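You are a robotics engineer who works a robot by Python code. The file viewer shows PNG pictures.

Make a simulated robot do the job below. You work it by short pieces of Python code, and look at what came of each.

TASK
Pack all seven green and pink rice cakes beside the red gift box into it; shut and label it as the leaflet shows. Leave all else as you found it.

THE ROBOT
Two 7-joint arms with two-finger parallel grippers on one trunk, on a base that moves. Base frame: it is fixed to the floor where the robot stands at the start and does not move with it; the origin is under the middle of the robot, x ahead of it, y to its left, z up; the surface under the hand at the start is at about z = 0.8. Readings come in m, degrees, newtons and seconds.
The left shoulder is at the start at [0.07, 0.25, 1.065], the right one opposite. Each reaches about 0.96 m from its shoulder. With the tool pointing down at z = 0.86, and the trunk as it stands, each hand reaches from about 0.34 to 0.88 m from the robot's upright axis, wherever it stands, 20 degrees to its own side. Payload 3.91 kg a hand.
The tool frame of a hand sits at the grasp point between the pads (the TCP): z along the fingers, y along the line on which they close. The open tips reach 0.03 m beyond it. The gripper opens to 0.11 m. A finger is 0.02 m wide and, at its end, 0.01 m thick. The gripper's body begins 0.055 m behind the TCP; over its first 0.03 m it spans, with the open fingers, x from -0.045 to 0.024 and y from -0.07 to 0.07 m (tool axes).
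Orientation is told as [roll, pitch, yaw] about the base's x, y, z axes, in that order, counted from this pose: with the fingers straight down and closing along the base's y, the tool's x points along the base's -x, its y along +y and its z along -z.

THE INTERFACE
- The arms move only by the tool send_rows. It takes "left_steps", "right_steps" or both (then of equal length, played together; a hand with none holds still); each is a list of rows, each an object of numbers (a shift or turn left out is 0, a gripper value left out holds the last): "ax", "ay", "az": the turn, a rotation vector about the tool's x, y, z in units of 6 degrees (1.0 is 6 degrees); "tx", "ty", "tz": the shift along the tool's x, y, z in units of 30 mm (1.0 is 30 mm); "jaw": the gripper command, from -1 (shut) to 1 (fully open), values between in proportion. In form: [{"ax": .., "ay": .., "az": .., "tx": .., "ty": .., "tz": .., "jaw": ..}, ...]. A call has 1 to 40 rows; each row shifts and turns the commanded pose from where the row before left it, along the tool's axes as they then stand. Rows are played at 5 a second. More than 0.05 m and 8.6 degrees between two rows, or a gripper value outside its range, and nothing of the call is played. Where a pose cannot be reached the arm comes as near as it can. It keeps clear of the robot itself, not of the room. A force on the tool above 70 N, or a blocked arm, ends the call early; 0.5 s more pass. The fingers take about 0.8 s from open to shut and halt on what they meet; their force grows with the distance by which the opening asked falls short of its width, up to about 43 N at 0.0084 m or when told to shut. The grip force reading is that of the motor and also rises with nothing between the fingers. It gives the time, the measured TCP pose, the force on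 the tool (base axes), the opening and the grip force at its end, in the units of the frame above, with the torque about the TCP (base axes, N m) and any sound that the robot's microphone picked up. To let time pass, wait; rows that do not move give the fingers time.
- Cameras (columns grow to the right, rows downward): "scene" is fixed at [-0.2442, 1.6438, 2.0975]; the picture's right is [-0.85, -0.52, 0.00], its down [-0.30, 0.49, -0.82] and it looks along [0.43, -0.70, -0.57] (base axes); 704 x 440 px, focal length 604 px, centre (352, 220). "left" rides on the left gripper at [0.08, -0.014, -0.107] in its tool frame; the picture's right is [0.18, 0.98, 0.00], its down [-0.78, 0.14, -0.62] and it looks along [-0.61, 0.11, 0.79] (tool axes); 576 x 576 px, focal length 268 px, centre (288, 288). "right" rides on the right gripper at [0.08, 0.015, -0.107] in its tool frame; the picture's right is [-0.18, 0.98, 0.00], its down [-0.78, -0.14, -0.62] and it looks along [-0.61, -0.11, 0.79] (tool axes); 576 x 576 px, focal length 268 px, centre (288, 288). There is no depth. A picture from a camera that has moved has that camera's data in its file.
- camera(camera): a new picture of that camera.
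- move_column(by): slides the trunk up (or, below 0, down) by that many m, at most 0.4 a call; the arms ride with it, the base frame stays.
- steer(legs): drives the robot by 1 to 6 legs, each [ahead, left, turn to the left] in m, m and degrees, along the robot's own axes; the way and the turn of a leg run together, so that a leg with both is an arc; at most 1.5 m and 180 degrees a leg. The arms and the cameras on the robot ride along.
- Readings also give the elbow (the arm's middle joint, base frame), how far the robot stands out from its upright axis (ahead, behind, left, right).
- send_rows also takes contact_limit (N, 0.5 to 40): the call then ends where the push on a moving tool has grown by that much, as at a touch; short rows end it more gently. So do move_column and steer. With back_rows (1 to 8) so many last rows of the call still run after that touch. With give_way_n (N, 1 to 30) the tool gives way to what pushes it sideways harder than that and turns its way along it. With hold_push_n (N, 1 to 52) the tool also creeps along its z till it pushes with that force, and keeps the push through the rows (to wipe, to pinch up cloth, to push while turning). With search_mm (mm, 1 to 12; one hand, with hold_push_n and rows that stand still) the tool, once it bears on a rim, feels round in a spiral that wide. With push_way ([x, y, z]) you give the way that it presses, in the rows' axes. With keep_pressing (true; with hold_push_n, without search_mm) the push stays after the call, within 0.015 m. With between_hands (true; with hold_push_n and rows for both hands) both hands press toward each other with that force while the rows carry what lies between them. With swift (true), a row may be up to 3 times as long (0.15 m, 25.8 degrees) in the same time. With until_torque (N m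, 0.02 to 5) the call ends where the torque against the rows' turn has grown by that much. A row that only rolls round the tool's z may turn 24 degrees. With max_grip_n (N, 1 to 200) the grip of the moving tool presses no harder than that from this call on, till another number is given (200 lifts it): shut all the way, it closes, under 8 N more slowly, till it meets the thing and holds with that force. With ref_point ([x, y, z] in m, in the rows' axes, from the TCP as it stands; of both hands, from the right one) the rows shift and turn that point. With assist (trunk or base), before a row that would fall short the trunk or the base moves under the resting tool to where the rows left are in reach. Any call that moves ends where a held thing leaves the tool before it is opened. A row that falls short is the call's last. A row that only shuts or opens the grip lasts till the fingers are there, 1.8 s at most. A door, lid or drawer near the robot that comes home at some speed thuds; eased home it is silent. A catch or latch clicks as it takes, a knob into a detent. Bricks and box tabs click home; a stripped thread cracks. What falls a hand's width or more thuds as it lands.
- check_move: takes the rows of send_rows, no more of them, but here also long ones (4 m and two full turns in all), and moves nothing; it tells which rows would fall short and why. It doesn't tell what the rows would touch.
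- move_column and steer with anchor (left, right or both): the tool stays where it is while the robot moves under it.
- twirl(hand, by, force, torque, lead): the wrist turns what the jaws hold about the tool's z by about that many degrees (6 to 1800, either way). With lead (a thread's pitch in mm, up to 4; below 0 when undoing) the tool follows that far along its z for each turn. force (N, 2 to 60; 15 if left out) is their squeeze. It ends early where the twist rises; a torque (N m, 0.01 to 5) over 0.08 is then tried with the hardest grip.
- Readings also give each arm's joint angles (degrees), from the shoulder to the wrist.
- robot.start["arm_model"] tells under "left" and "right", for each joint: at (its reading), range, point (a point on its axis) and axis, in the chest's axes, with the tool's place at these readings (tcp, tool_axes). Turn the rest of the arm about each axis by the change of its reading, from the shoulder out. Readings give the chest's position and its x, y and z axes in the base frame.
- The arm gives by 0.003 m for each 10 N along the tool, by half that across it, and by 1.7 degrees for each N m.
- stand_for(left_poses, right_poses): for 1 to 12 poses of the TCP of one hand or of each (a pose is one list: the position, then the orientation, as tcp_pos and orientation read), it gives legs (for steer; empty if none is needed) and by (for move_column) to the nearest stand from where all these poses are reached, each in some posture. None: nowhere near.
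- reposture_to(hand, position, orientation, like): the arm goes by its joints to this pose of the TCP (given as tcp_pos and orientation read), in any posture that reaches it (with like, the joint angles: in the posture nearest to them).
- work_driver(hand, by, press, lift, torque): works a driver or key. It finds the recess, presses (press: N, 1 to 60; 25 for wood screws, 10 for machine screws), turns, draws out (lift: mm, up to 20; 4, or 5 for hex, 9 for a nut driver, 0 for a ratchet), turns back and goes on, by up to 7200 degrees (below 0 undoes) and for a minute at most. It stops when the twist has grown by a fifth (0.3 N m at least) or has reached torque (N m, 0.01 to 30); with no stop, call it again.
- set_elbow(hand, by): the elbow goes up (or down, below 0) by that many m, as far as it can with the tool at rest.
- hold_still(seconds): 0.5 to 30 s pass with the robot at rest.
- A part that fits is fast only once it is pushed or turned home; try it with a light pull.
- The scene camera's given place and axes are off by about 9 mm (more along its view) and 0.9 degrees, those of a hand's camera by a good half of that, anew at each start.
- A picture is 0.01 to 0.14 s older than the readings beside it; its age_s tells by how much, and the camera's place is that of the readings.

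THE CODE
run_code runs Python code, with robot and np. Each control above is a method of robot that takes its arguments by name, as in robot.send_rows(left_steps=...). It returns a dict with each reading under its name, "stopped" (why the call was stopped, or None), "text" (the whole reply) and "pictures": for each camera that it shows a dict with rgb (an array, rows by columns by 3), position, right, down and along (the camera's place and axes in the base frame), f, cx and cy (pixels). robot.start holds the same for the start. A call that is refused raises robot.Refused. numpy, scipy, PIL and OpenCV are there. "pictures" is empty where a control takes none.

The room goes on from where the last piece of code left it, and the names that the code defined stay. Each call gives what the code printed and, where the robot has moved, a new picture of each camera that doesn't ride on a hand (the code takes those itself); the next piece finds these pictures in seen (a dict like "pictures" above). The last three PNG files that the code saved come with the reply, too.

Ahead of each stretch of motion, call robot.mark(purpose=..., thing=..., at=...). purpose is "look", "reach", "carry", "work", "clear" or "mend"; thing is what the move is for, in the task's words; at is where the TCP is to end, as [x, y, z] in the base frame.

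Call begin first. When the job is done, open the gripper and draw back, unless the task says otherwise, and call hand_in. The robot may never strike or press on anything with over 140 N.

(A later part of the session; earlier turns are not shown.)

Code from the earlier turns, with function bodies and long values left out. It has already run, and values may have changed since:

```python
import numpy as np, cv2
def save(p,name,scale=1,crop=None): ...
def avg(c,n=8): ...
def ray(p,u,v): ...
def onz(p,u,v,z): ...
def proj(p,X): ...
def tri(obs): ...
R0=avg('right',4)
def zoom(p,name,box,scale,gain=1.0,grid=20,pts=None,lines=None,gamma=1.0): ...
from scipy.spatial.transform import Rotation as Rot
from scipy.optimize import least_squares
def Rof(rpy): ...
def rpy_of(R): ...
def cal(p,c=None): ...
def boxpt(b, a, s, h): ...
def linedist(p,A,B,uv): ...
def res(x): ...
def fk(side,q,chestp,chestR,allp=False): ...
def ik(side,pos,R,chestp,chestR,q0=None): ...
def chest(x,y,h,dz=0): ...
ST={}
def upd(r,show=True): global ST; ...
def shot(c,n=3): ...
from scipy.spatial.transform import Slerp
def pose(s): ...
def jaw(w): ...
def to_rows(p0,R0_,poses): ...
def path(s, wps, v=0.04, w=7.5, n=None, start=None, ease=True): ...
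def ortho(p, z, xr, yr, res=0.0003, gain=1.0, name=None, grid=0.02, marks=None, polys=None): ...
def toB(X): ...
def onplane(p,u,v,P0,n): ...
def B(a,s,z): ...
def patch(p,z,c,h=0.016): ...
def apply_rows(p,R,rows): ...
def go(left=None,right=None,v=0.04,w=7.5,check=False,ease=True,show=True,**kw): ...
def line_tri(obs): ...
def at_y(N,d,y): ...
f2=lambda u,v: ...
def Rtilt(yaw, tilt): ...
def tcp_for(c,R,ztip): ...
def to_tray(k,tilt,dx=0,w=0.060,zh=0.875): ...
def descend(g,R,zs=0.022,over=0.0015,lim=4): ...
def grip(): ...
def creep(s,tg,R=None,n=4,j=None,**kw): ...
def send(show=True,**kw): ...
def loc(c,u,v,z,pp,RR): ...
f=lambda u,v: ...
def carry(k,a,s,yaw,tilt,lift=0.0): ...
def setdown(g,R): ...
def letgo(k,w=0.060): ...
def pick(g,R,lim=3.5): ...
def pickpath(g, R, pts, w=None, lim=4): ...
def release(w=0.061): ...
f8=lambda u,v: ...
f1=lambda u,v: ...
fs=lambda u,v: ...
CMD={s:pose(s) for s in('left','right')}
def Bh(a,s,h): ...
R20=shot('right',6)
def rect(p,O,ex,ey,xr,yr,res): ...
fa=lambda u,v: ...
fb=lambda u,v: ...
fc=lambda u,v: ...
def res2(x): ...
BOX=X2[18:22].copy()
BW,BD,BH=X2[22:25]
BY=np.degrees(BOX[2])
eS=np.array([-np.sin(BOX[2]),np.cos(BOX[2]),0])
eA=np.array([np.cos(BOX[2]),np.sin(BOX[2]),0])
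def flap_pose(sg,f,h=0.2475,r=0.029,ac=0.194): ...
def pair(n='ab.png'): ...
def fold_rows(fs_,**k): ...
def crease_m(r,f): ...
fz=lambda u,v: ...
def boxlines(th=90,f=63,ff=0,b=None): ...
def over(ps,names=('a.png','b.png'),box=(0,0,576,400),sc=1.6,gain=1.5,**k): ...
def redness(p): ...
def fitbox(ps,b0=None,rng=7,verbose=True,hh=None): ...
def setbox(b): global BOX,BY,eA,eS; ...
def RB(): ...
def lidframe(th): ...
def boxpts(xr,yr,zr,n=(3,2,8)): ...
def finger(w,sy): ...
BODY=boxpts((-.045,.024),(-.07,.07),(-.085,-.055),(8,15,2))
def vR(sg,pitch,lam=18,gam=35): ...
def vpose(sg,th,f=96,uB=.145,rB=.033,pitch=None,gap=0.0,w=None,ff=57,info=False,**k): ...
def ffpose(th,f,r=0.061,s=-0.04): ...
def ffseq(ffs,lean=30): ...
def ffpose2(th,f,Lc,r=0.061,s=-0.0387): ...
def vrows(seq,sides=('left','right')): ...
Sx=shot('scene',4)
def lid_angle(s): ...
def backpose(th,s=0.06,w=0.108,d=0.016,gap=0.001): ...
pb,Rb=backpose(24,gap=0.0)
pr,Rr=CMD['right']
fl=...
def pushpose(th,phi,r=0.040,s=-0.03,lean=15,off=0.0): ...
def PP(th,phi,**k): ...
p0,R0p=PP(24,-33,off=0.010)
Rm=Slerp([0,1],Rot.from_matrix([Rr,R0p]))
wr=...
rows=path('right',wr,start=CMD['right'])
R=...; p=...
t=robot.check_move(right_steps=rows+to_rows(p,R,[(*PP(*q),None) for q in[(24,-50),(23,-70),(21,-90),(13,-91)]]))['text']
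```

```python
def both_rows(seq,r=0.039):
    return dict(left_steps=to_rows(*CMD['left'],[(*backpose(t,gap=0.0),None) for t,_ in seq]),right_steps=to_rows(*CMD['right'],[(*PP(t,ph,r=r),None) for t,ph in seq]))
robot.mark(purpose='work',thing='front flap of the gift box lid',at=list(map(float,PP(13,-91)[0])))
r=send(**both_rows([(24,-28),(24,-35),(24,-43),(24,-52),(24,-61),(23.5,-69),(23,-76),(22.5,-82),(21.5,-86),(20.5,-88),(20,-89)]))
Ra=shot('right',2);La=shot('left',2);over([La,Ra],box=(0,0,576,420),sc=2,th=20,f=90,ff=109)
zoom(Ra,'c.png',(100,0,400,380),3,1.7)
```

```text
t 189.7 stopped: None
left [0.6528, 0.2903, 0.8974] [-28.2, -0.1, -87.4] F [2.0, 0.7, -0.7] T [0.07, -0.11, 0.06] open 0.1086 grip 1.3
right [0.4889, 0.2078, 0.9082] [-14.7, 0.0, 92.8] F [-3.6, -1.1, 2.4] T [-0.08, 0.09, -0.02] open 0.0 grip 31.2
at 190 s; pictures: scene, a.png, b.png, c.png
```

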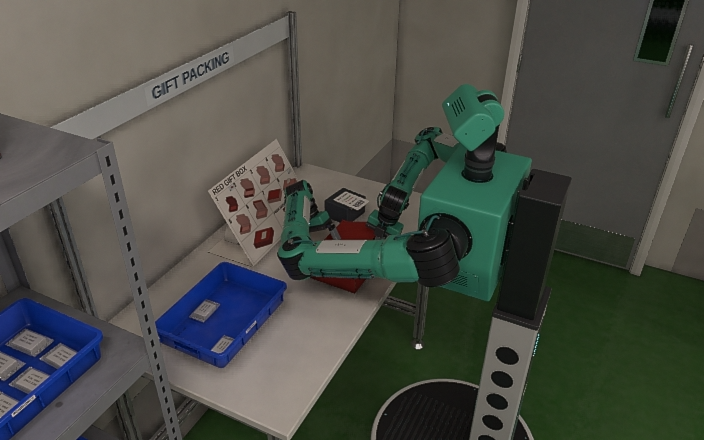

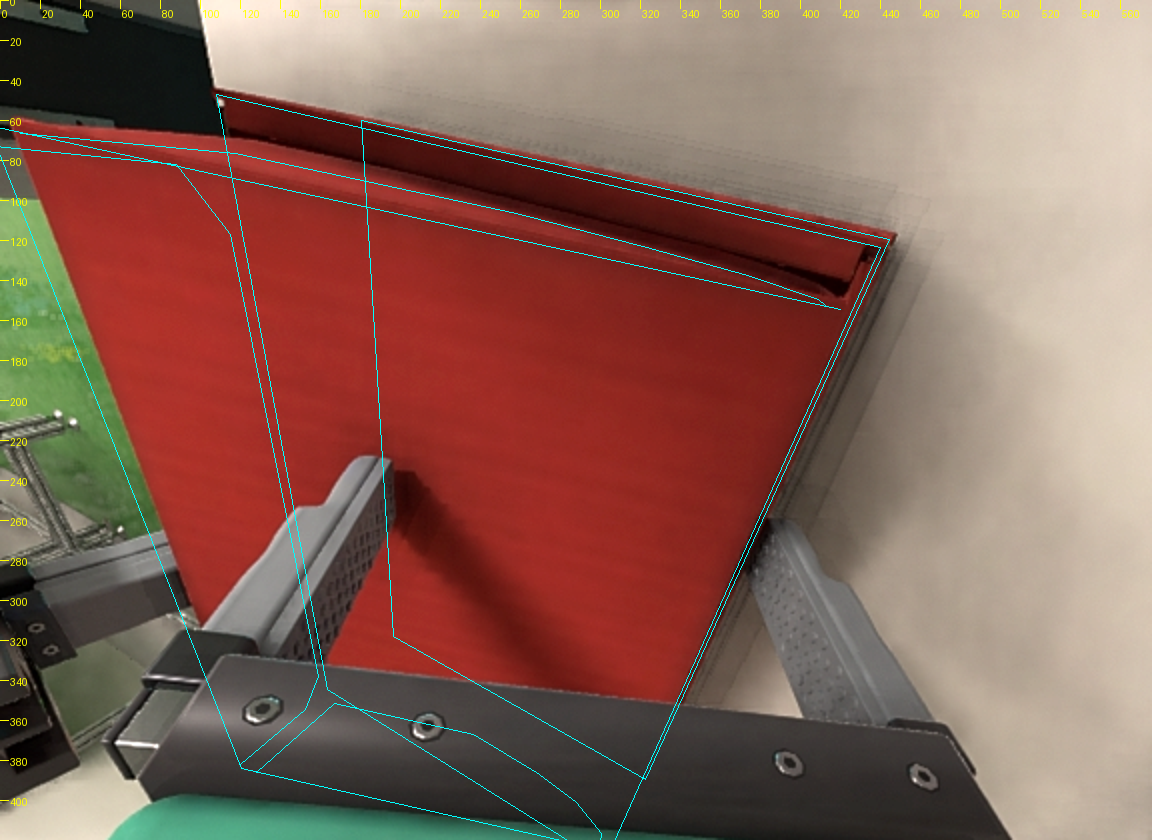

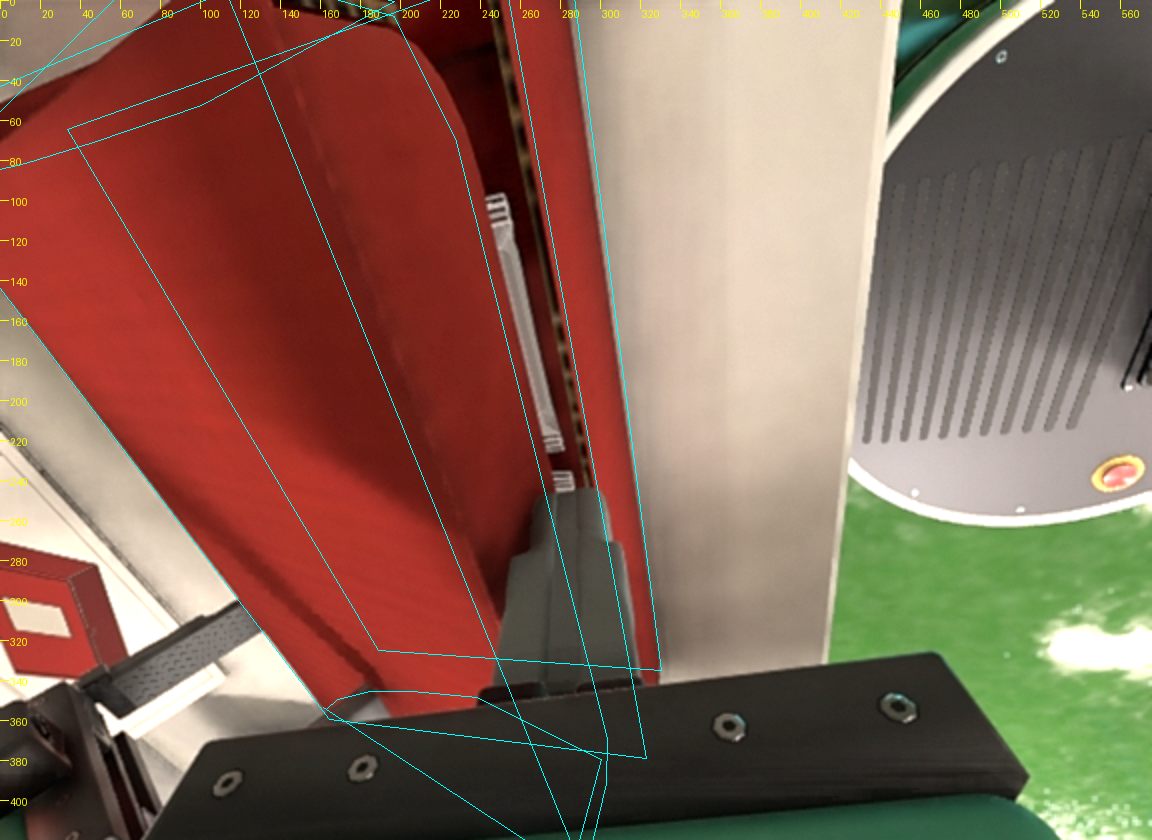

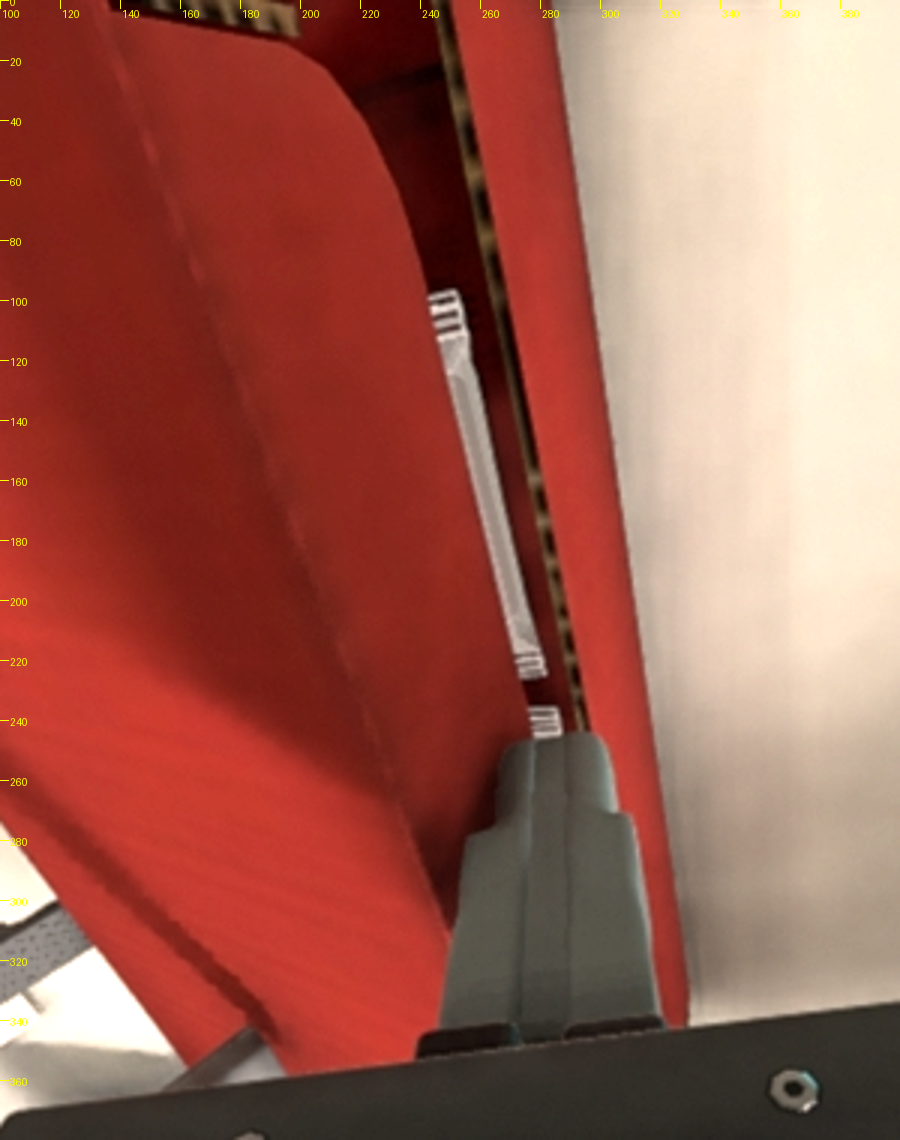

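```python
c=cal(Ra)
def f_(x):
    O,U,N=lidframe(x[0]);ph=np.radians(x[1]);fd=np.array([-np.cos(ph),0,np.sin(ph)]);fo=np.array([np.sin(ph),0,np.cos(ph)])
    Cc=O+U*.19+[x[2],0,0];Tp=Cc+fd*.052+fo*.0015;Co=Cc+(fo-N)*.001
    ln=lambda X,uv:linedist(c,Bh(X[0],-.1,X[2]),Bh(X[0],0,X[2]),uv)
    return [ln(Tp,(242.5,99)),ln(Tp,(275,232)),ln(Co,(166,90)),ln(Co,(213,225)),ln(np.array([x[2],0,BH]),(259,50)),ln(np.array([x[2],0,BH]),(296,240))]
s=least_squares(f_,[18,-88,0],x_scale=[1,1,.001]);print(s.x,s.fun)
th,ph,da=s.x;O,U,N=lidframe(th);print('tip',O+U*.19+.052*np.array([-np.cos(np.radians(ph)),0,np.sin(np.radians(ph))])-[0,0,BH],'finger',toB(pose('right')[0]+pose('right')[1][:,2]*.03))
```

```text
[ 17.9374 -89.1605   0.0018] [ 0.3458 -0.463  -1.7953  2.3933  0.4311 -0.6442]
tip [0.0115 0.     0.0065] finger [ 0.0029 -0.014   0.0785]
at 190 s; pictures: none, as the robot has not moved
```

```python
robot.mark(purpose='work',thing='lid of the gift box',at=list(map(float,CMD['right'][0]-[0,0,.016])))
pr,Rr=CMD['right']
ths=[18.5,17,15.5,14,13,12.5];dz=[.002,.006,.010,.0135,.0155,.016]
r=send(left_steps=to_rows(*CMD['left'],[(*backpose(t,gap=0.0),None) for t in ths]),right_steps=to_rows(pr,Rr,[(pr-[0,0,d]-eA*d*.15,Rr,None) for d in dz]),contact_limit=8)
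Ra=shot('right',2);zoom(Ra,'c.png',(100,0,400,380),3,1.7)
```

```text
t 191.2 stopped: None
left [0.646, 0.2891, 0.8925] [-21.4, 0.0, -87.4] F [3.0, -0.4, 1.1] T [-0.06, -0.22, 0.01] open 0.1086 grip 0.8
right [0.4877, 0.2058, 0.8918] [-14.6, 0.0, 92.8] F [-3.8, -2.1, 2.0] T [-0.01, 0.09, -0.04] open 0.0 grip 31.1
at 191 s; pictures: scene, c.png
```

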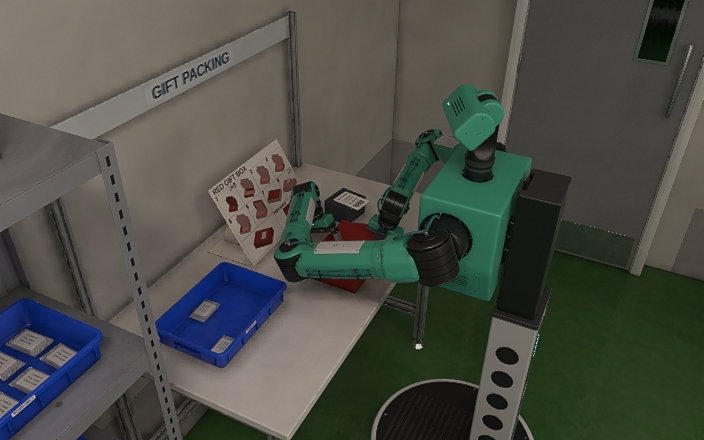

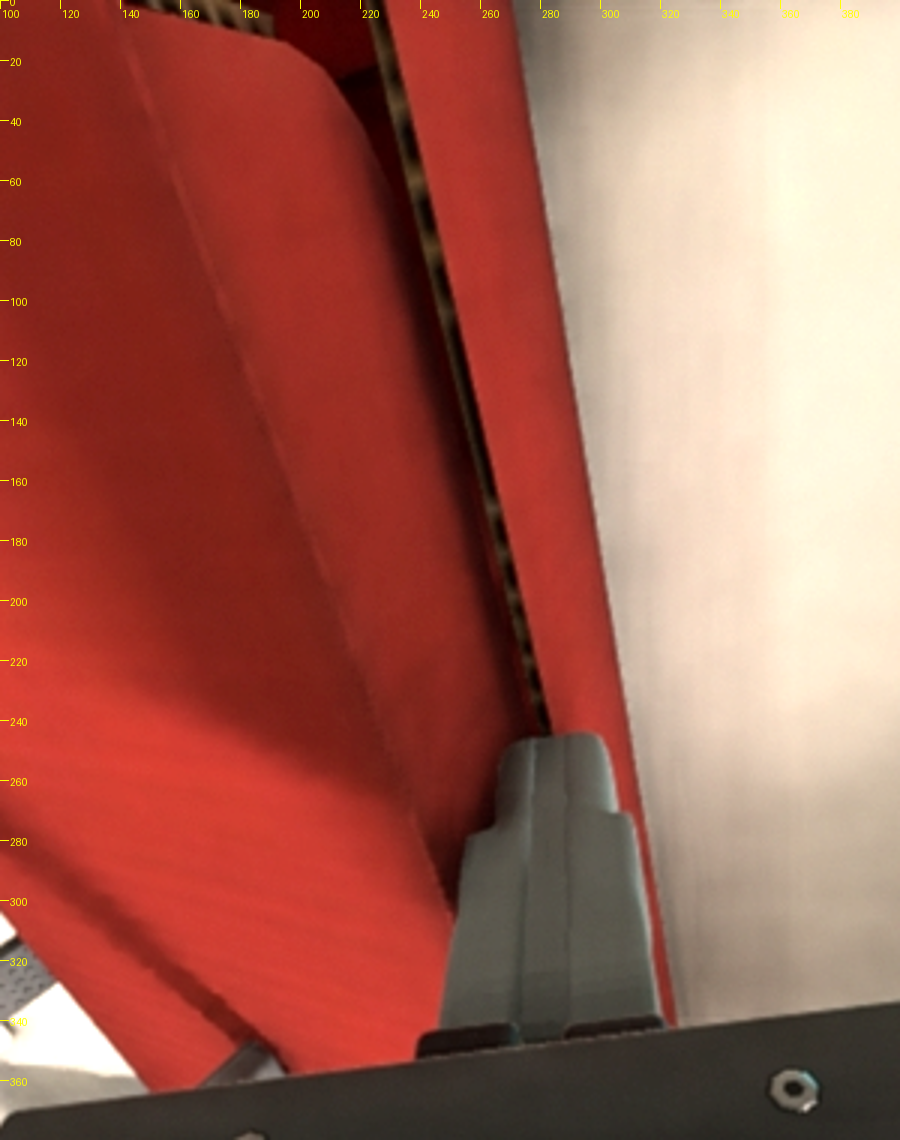

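```python
pr,Rr=CMD['right']
robot.mark(purpose='work',thing='lid of the gift box',at=list(map(float,backpose(0)[0])))
ths=[12,11,10,8.5,7,5.5,4];da=[.002,.007,.013,.019,.025,.029,.03]
r=send(left_steps=to_rows(*CMD['left'],[(*backpose(t,gap=0.002),None) for t in ths]),right_steps=to_rows(pr,Rr,[(pr-eA*d+[0,0,max(0,d-.007)*.8],Rr,None) for d in da]),contact_limit=14)
Ra=shot('right',2);La=shot('left',2);over([La,Ra],box=(0,0,576,420),sc=2,th=4,f=90,ff=95)
```

```text
t 193.3 stopped: None
left [0.6411, 0.29, 0.8868] [-13.2, -0.2, -87.3] F [3.6, 0.2, 3.7] T [-0.01, 0.18, 0.02] open 0.1078 grip 0.1
right [0.458, 0.2064, 0.9105] [-14.7, -0.1, 92.8] F [0.3, -0.2, -0.9] T [0.04, 0.01, 0.01] open 0.0 grip 31.4
at 193 s; pictures: scene, a.png, b.png
```

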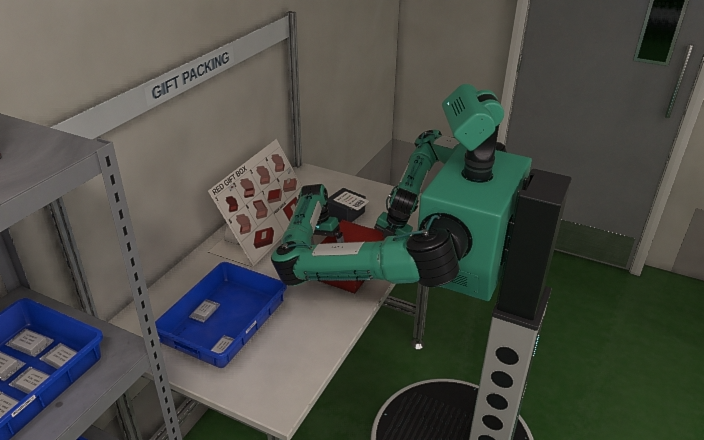

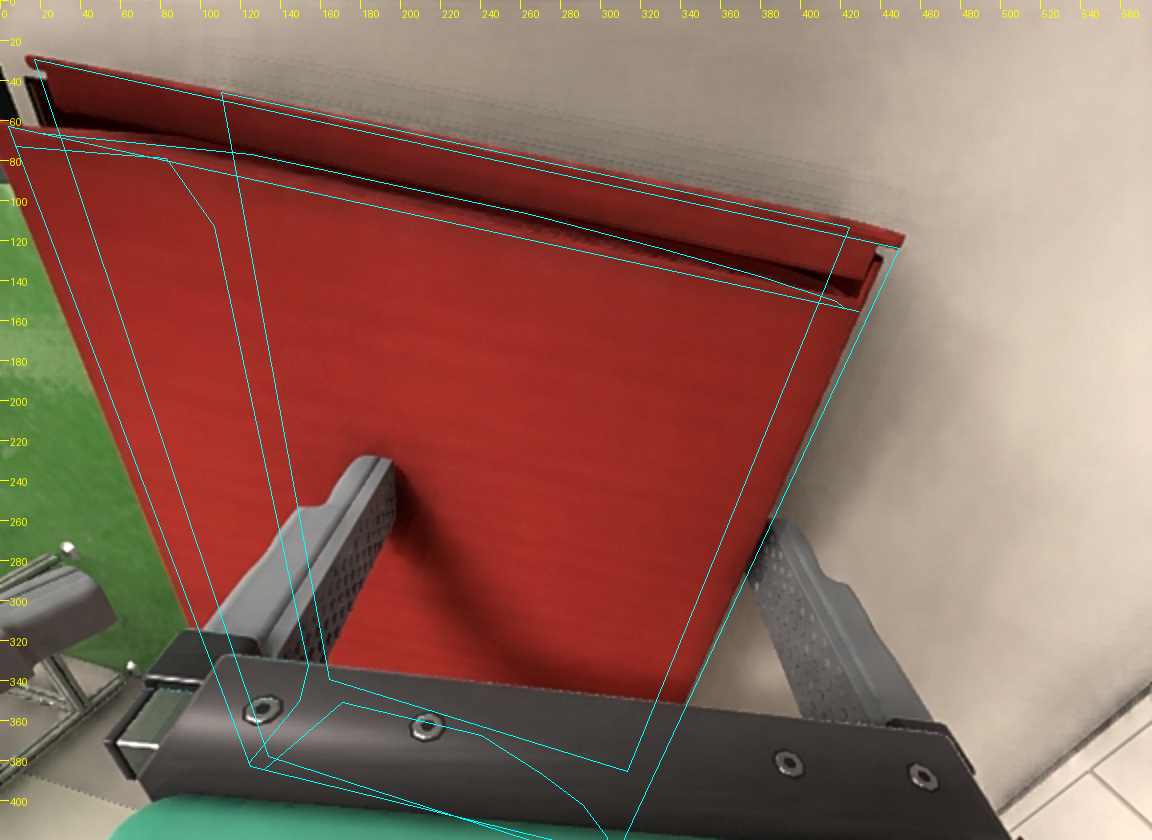

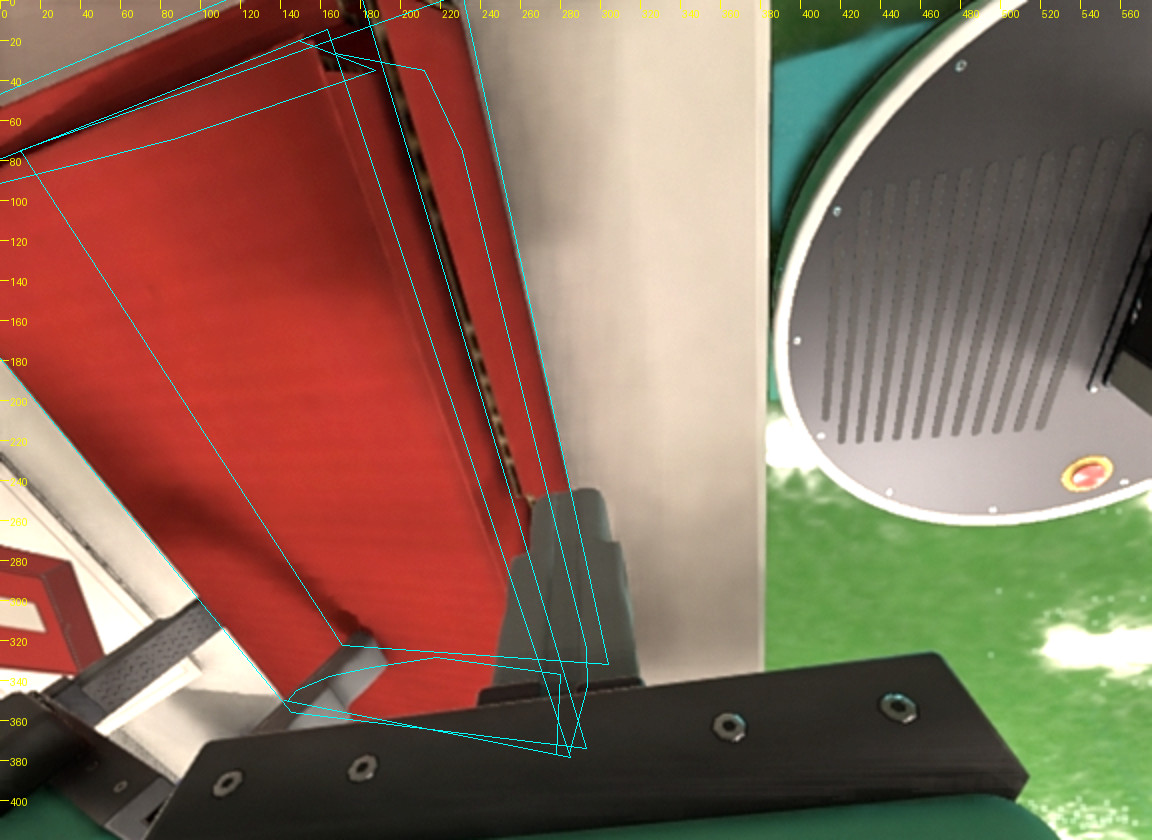

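```python
pl,Rl=CMD['left']
r=creep('left',pl-[0,0,.016]+eA*.002,Rl,8,contact_limit=9)
p,R=pose('left');X=np.array([toB(p+R@q) for q in finger(ST['left_opening'],-1)]);print(X[np.argmin(X[:,2])])
Ra=shot('right',2);La=shot('left',2);zoom(La,'a.png',(0,0,576,420),2,1.5);zoom(Ra,'b.png',(0,0,400,420),2.5,1.5)
```

```text
t 195.6 stopped: stopped in row 8 (left hand): the force on the tool changed by as much as was asked; the commanded pose now lies on the row's line, as far along as the tool got
left [0.642, 0.2885, 0.8745] [-13.7, -0.2, -87.7] F [1.3, -1.2, 2.6] T [0.0, 0.15, 0.1] open 0.1081 grip 0.0
right [0.4581, 0.2062, 0.9105] [-14.7, -0.2, 92.8] F [0.1, -0.4, 0.1] T [0.02, 0.01, 0.0] open 0.0 grip 30.6
[0.0923 0.0699 0.0574]
at 196 s; pictures: scene, a.png, b.png
```

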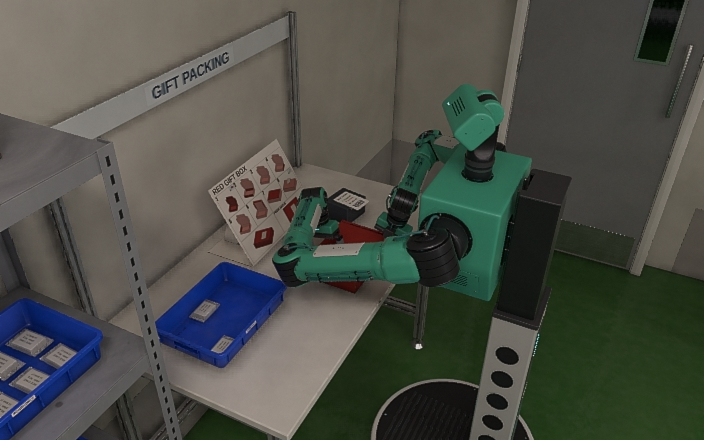

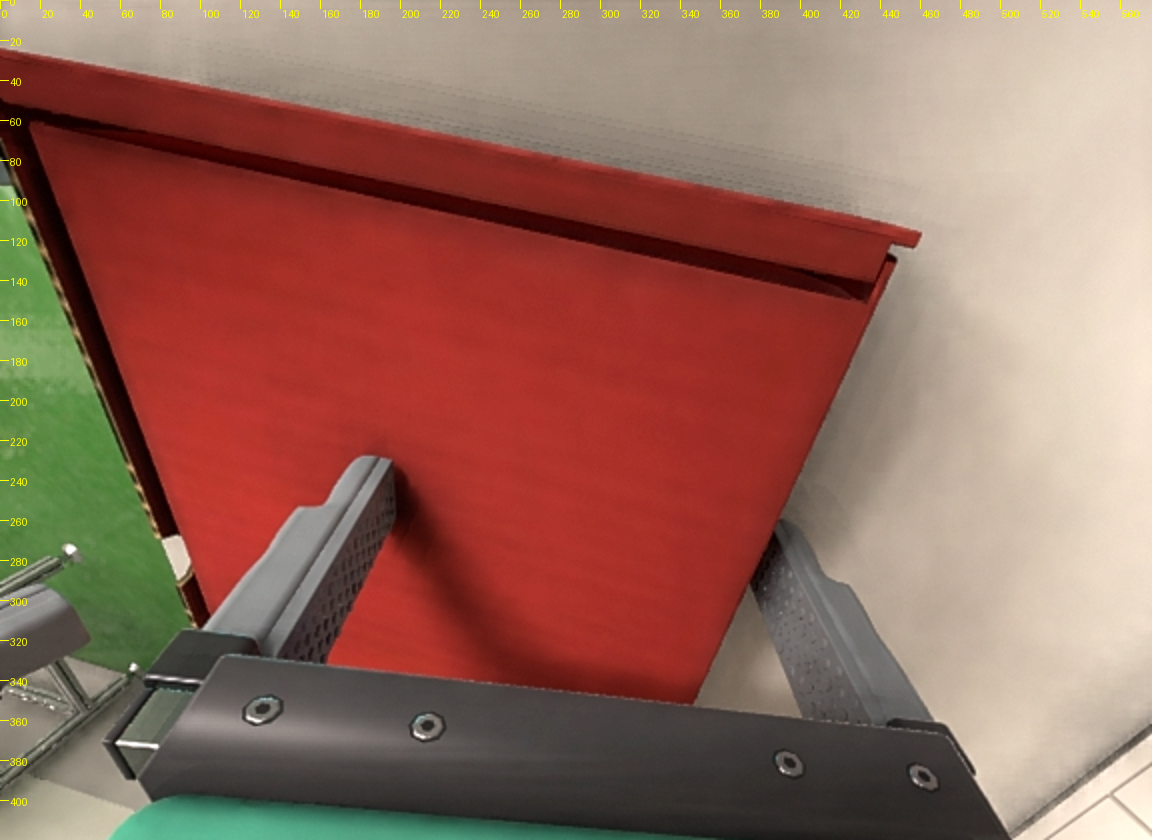

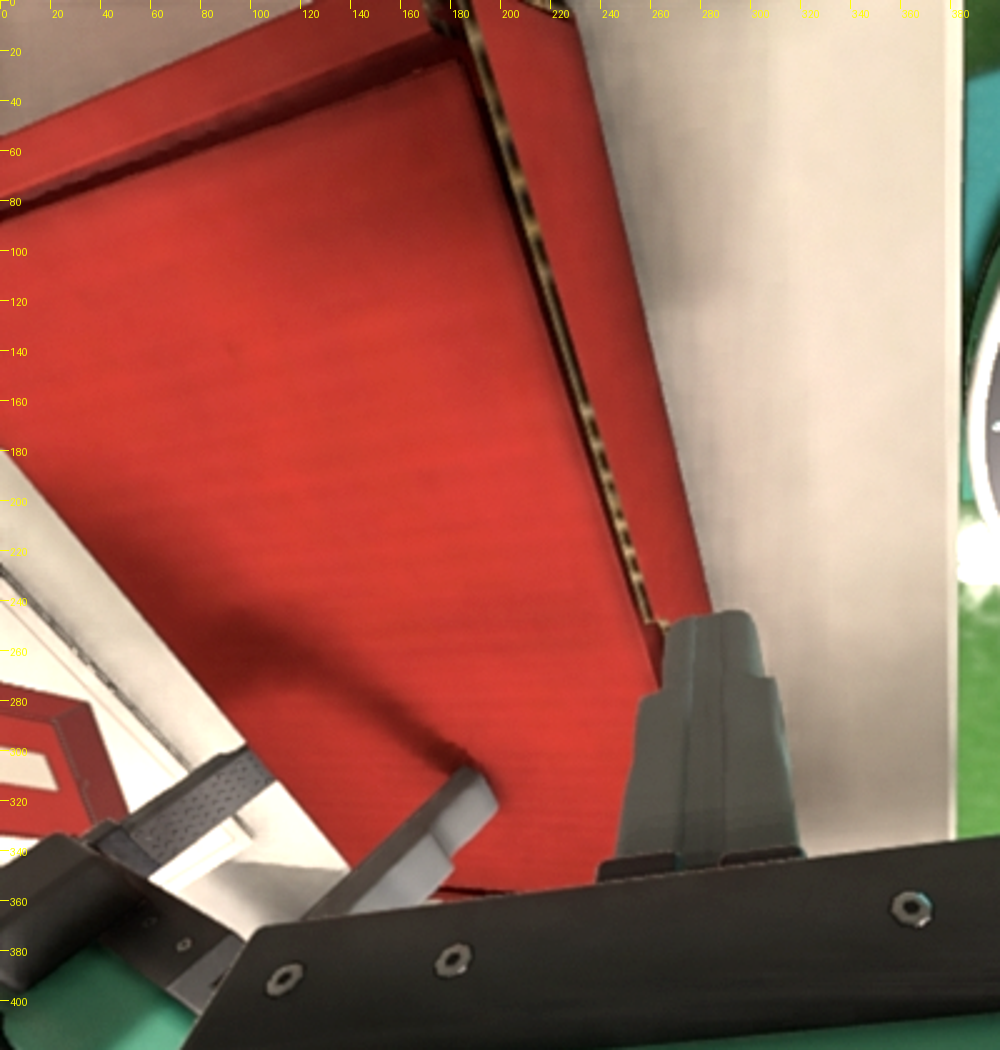

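```python
zoom(R20,'a.png',(120,0,330,160),6,1.8,10,gamma=.8)
zoom(Sx,'s.png',(318,180,378,228),16,2.0,10,gamma=.8)
zoom(R0,'b.png',(225,240,345,350),8,1.8,10,gamma=.8)
```

```text
at 196 s; pictures: a.png, s.png, b.png
```

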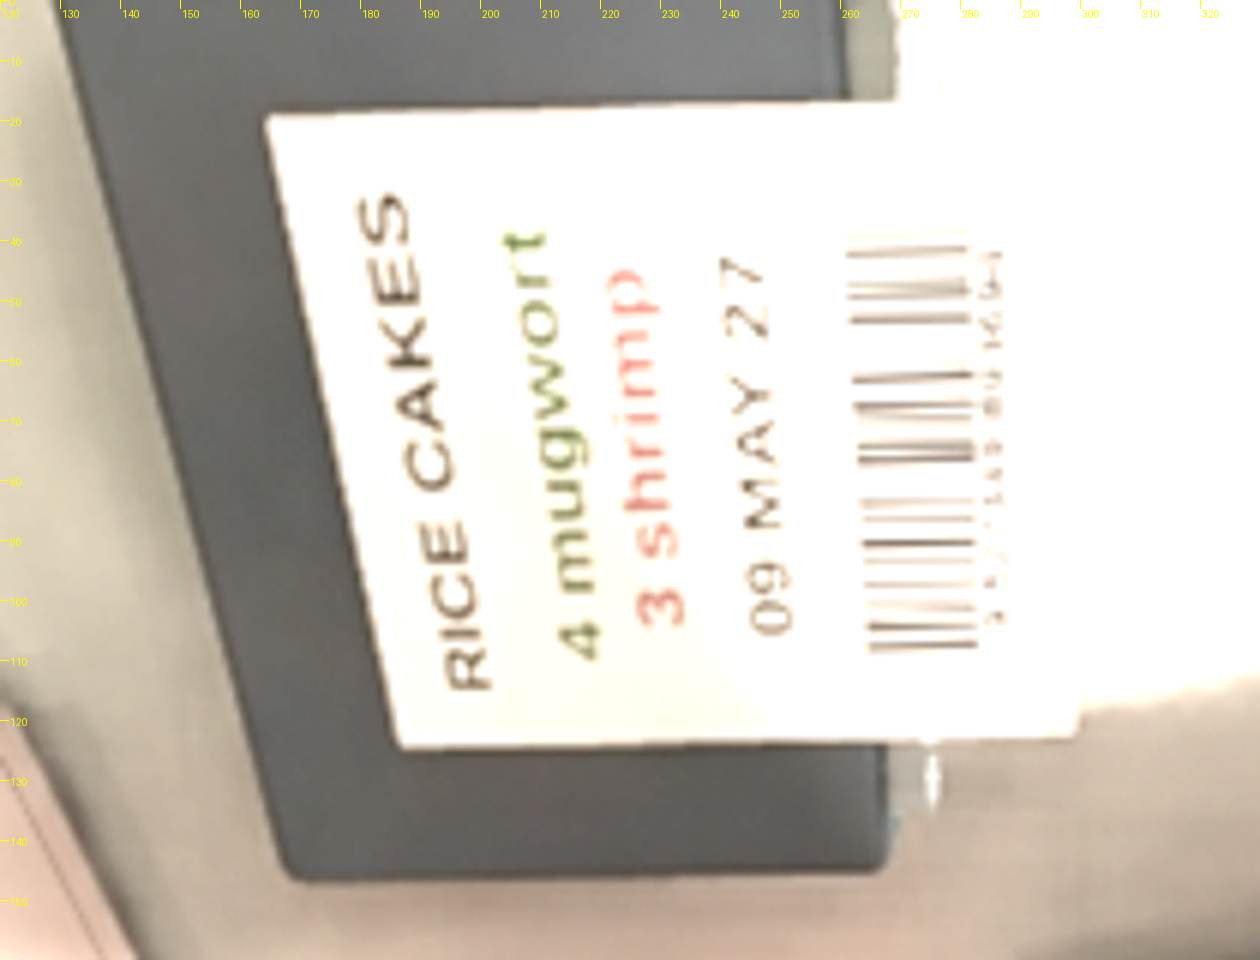

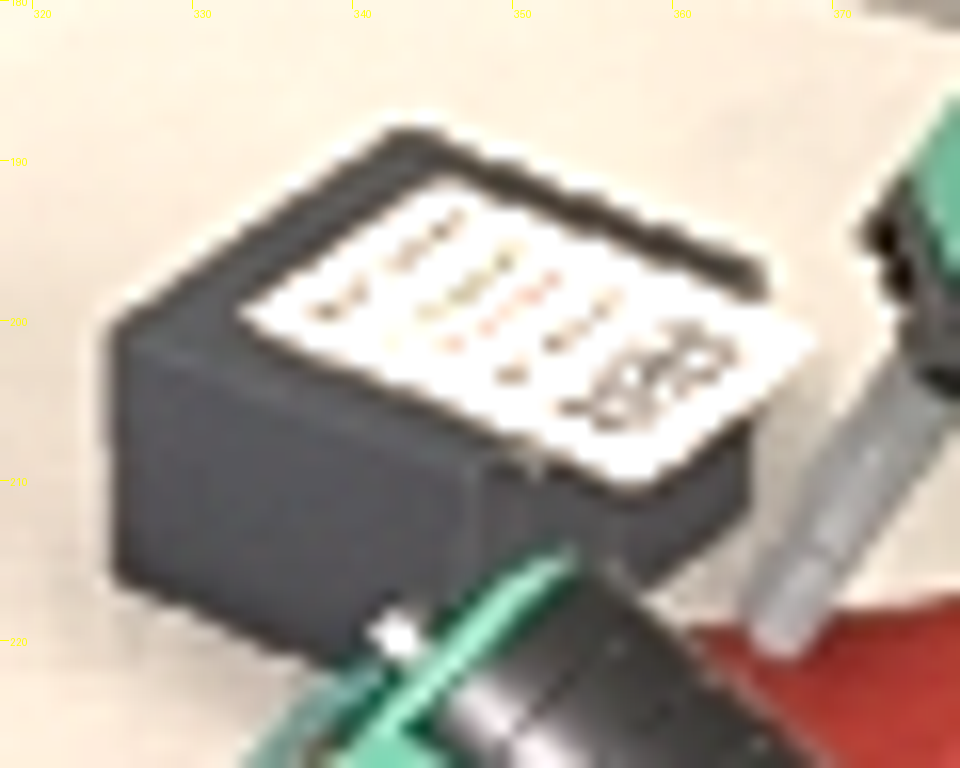

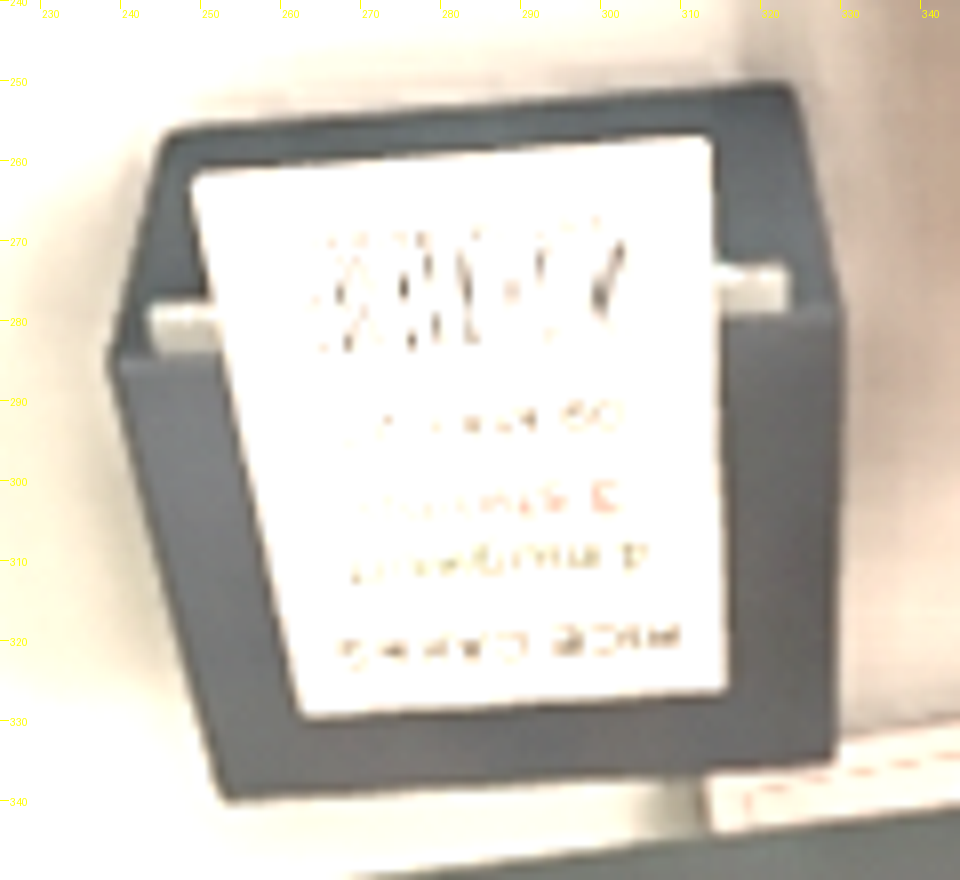

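```python
g20=lambda u,v:(120+u/6,v/6);g0_=lambda u,v:(225+u/8,240+v/8);gs=lambda u,v:(318+u/16,180+v/16)
c20,c0,csx=cal(R20),cal(R0),cal(Sx)
LB={}
for n,a,b_,c_ in [('FR',(537.5/1.8,30/1.8),g0_(191,176),gs(815,342)),('FL',g20(1077,737),g0_(711,137),gs(632,492)),('BR',g20(263,116),g0_(301,718),gs(452,178)),('BL',g20(400,749),g0_(729,690),gs(232,313))]:
    X,e=tri([(c20,*a),(c0,*b_)]);X2_,e2=tri([(c20,*a),(c0,*b_),(csx,*c_)]);LB[n]=(X+X2_)/2;print(n,X,e,X2_,e2)
print('bar',tri([(c20,*g20(938,812)),(c0,*g0_(785,266))]),onz(c20,*g20(897,50),0.872),onz(c0,*g0_(147,307),.872))
print('body FL',tri([(c20,*g20(888,872)),(c0,*g0_(842,312))]))
LF=(LB['FR']+LB['FL'])/2;LBk=(LB['BR']+LB['BL'])/2;d=LBk-LF
print(LF,LBk,np.linalg.norm(d),np.linalg.norm(LB['FL']-LB['FR']),np.degrees(np.arctan2(d[1],d[0])))
```

```text
FR [ 0.662  -0.0473  0.8702] [array([ 0.1, -0.8]), array([ 0.4, -0. ])] [ 0.6637 -0.0468  0.8697] [array([-1.9,  0.5]), array([1.3, 0.9]), array([0.9, 0.1])]
FL [0.6684 0.0304 0.8726] [array([ 0. , -0.1]), array([0.1, 0. ])] [0.67   0.031  0.8697] [array([-1.6,  0.5]), array([ 0.6, -0.2]), array([ 0.5, -0. ])]
BR [ 0.7753 -0.0584  0.8752] [array([-0.1, -0.9]), array([ 0.4, -0. ])] [ 0.7753 -0.0586  0.8741] [array([ 0.2, -1. ]), array([ 0.3, -0.5]), array([-0.2, -0.2])]
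BL [0.7832 0.0184 0.8747] [array([0., 0.]), array([-0., -0.])] [0.786  0.0188 0.8722] [array([-1.8,  0.5]), array([0.4, 0.1]), array([0.5, 0.2])]
bar (array([0.6936, 0.0386, 0.8727]), [array([ 0. , -0.2]), array([0.1, 0. ])]) [ 0.6859 -0.0544  0.872 ] [ 0.683  -0.0608  0.872 ]
body FL (array([0.7037, 0.0467, 0.8732]), [array([ 0. , -0.4]), array([0.3, 0. ])])
[ 0.666  -0.0082  0.8706] [ 0.7799 -0.0199  0.874 ] 0.114585681876614 0.07797446044369978 -5.881340232699312
at 196 s; pictures: none, as the robot has not moved
```

```python
LH=np.radians(-5.9);eL=np.array([np.cos(LH),np.sin(LH),0]);LZ=0.8725
def Rlab(head,p): return Rot.from_euler('z',head).as_matrix()@Rot.from_euler('y',-(90-p),degrees=True).as_matrix()@Rof([0,0,90])
RL=Rlab(LH,4);tipL=np.array([LF[0],LF[1],LZ])+eL*0.018;gL=tipL-RL[:,2]*0.03
pr,Rr=CMD['right'];pl,Rl=CMD['left'];Rm=Slerp([0,1],Rot.from_matrix([Rr,RL]))
wr=[(pr+[0.01,-0.04,.035],Rm(.08).as_matrix()),((0.53,0.06,0.945),Rm(.45).as_matrix(),0.03),((0.59,0.005,0.90),Rm(.88).as_matrix()),(gL-RL[:,2]*0.036,RL,None,.6)]
wl=[(pl+[0,0,.02]+eA*.003,Rl,None,.5),(pl+[0,0,.05]+eA*.004,Rl,None,.5),(Bh(0.14,0.06,0.15),Rof([0,0,BY-90]),0.036)]
t=robot.check_move(right_steps=path('right',wr+[(gL,RL)],start=CMD['right']))['text'];print(t)
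cp=np.array(ST['chest position']);cR=np.array(ST['chest axes']).T;q=np.array(ST['right_joint angles'])
for w_ in wr+[(gL,RL),(Bh(0.03,-0.0195,0.08),Rlab(BOX[2],10)),(Bh(0.0,-0.0195,0.08),Rlab(BOX[2],10))]:
    q,e=ik('right',np.array(w_[0]),w_[1],cp,cR,q);pts=fk('right',q,cp,cR,True)[2];print(q.round(0),round(e,1),pts[3].round(2),pts[5].round(2))
```

```text
right hand would fall short: row 1, 2, 3, 4, 5 (row 1: joint 4 at its end (1 is at the shoulder); short by 0.008 m and 1.0 degrees; another posture of the arm reaches the last pose; with assist the robot looks for a place from which the rows are in reach)
[  41.   47.  -65.  144.   41. -107.   -8.] 18.9 [ 0.4  -0.18  1.02] [0.42 0.17 1.12]
[  1.  60. -31. 144.   7. -79. -25.] 20.3 [ 0.23 -0.26  1.02] [0.41 0.06 1.06]
[-14.  60. -30. 129. -43. -57.   3.] 0.0 [ 0.18 -0.26  1.02] [0.41 0.02 0.94]
[-11.  54. -31. 120. -58. -53.  13.] 0.0 [ 0.18 -0.24  0.99] [0.43 0.02 0.89]
[ -6.  52. -32. 115. -56. -50.  11.] 0.0 [ 0.2  -0.23  0.98] [0.47 0.01 0.89]
[ -9.  34. -50. 129. -61. -62. -13.] 0.0 [ 0.16 -0.13  0.89] [0.34 0.2  0.91]
[-13.  34. -51. 131. -66. -63. -12.] 0.0 [ 0.14 -0.14  0.9 ] [0.31 0.19 0.91]
at 196 s; pictures: scene
```

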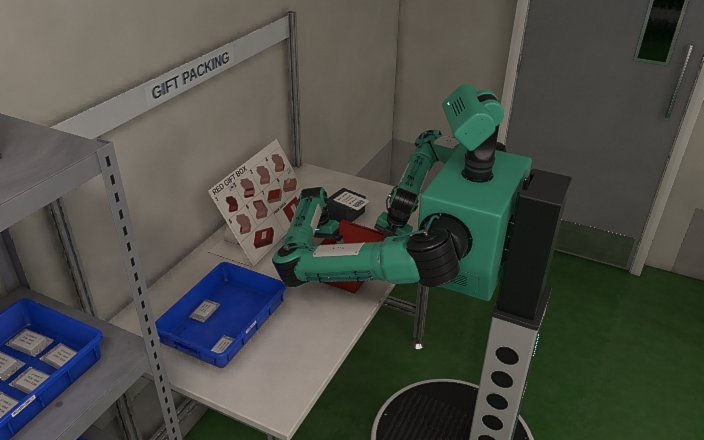

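```python
wr=[(pr+[0.04,-0.035,.004],Rof([-8,0,92])),((0.585,0.075,0.922),Rm(.25).as_matrix(),0.03),((0.612,0.005,0.905),Rm(.68).as_matrix()),(gL-RL[:,2]*0.04+[0,0,.003],RL,None,.8)]
rows=path('right',wr,start=CMD['right']);p,R=CMD['right']
for d in rows:
    p,R=apply_rows(p,R,[d]);X=np.array([p+R@q for q in np.vstack([finger(.03,1),finger(.03,-1),BODY])]);Xb=np.array([toB(x) for x in X])
    m=(Xb[:,0]>-.005)&(Xb[:,0]<.2)&(Xb[:,1]>-.15)
    print('over box',(Xb[m,2].min()-BH).round(3) if m.any() else None,'minz',X[:,2].min().round(3),'maxx',X[:,0].max().round(3))
ext=to_rows(p,R,[(gL,RL,None),(gL+[-.03,0,.04],RL,None),(Bh(0.03,-0.0195,0.11),Rlab(BOX[2],10),None),(Bh(0.03,-0.0195,0.08),Rlab(BOX[2],10),None),(Bh(-0.01,-0.0195,0.08),Rlab(BOX[2],10),None)])
print(len(rows),robot.check_move(right_steps=rows+ext)['text'])
```

```text
over box 0.025 minz 0.875 maxx 0.529
over box 0.027 minz 0.879 maxx 0.561
over box 0.022 minz 0.88 maxx 0.581
over box 0.024 minz 0.882 maxx 0.6
over box 0.025 minz 0.883 maxx 0.614
over box 0.054 minz 0.883 maxx 0.627
over box 0.053 minz 0.88 maxx 0.637
over box 0.038 minz 0.876 maxx 0.644
over box None minz 0.872 maxx 0.649
over box None minz 0.866 maxx 0.651
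over box None minz 0.853 maxx 0.651
over box None minz 0.841 maxx 0.65
over box None minz 0.828 maxx 0.649
over box None minz 0.819 maxx 0.648
over box None minz 0.814 maxx 0.647
15 every row is in reach
at 196 s; pictures: scene
```

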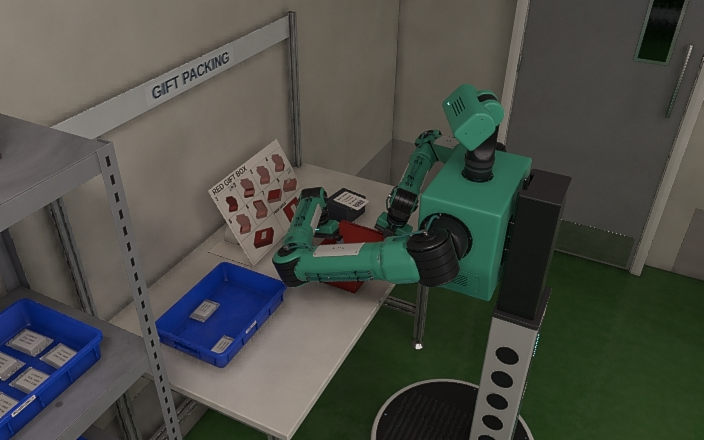

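```python
lrows=path('left',wl,start=CMD['left'],n=8)
lrows=[dict() for _ in range(len(rows)-len(lrows))]+lrows
robot.mark(purpose='reach',thing='label',at=list(map(float,gL)))
r=send(left_steps=lrows,right_steps=rows)
Ra=shot('right',3);La=shot('left',3);b=fitbox([La,shot('scene',4)],rng=5)
zoom(cal(La),'a.png',(0,0,576,420),2,1.5,lines=boxlines(th=0,f=90,ff=90)[:3])
zoom(cal(Ra),'b.png',(60,60,460,400),2.8,1.3,lines=[[LB[k] for k in('FL','FR','BR','BL','FL')]])
```

```text
t 199.2 stopped: None
left [0.631, 0.2884, 0.9511] [0.0, -0.3, -87.6] F [0.1, -0.1, 0.5] T [-0.04, -0.01, 0.0] open 0.0358 grip 0.0
right [0.6148, -0.0031, 0.8793] [-85.7, 0.1, 84.5] F [-0.1, -0.9, -0.2] T [0.0, 0.01, 0.01] open 0.0299 grip 0.0
box [0.4932 0.2228 0.0539 0.8007] 3.0896156448204763 n 58 rms 1.31
at 199 s; pictures: scene, a.png, b.png
```

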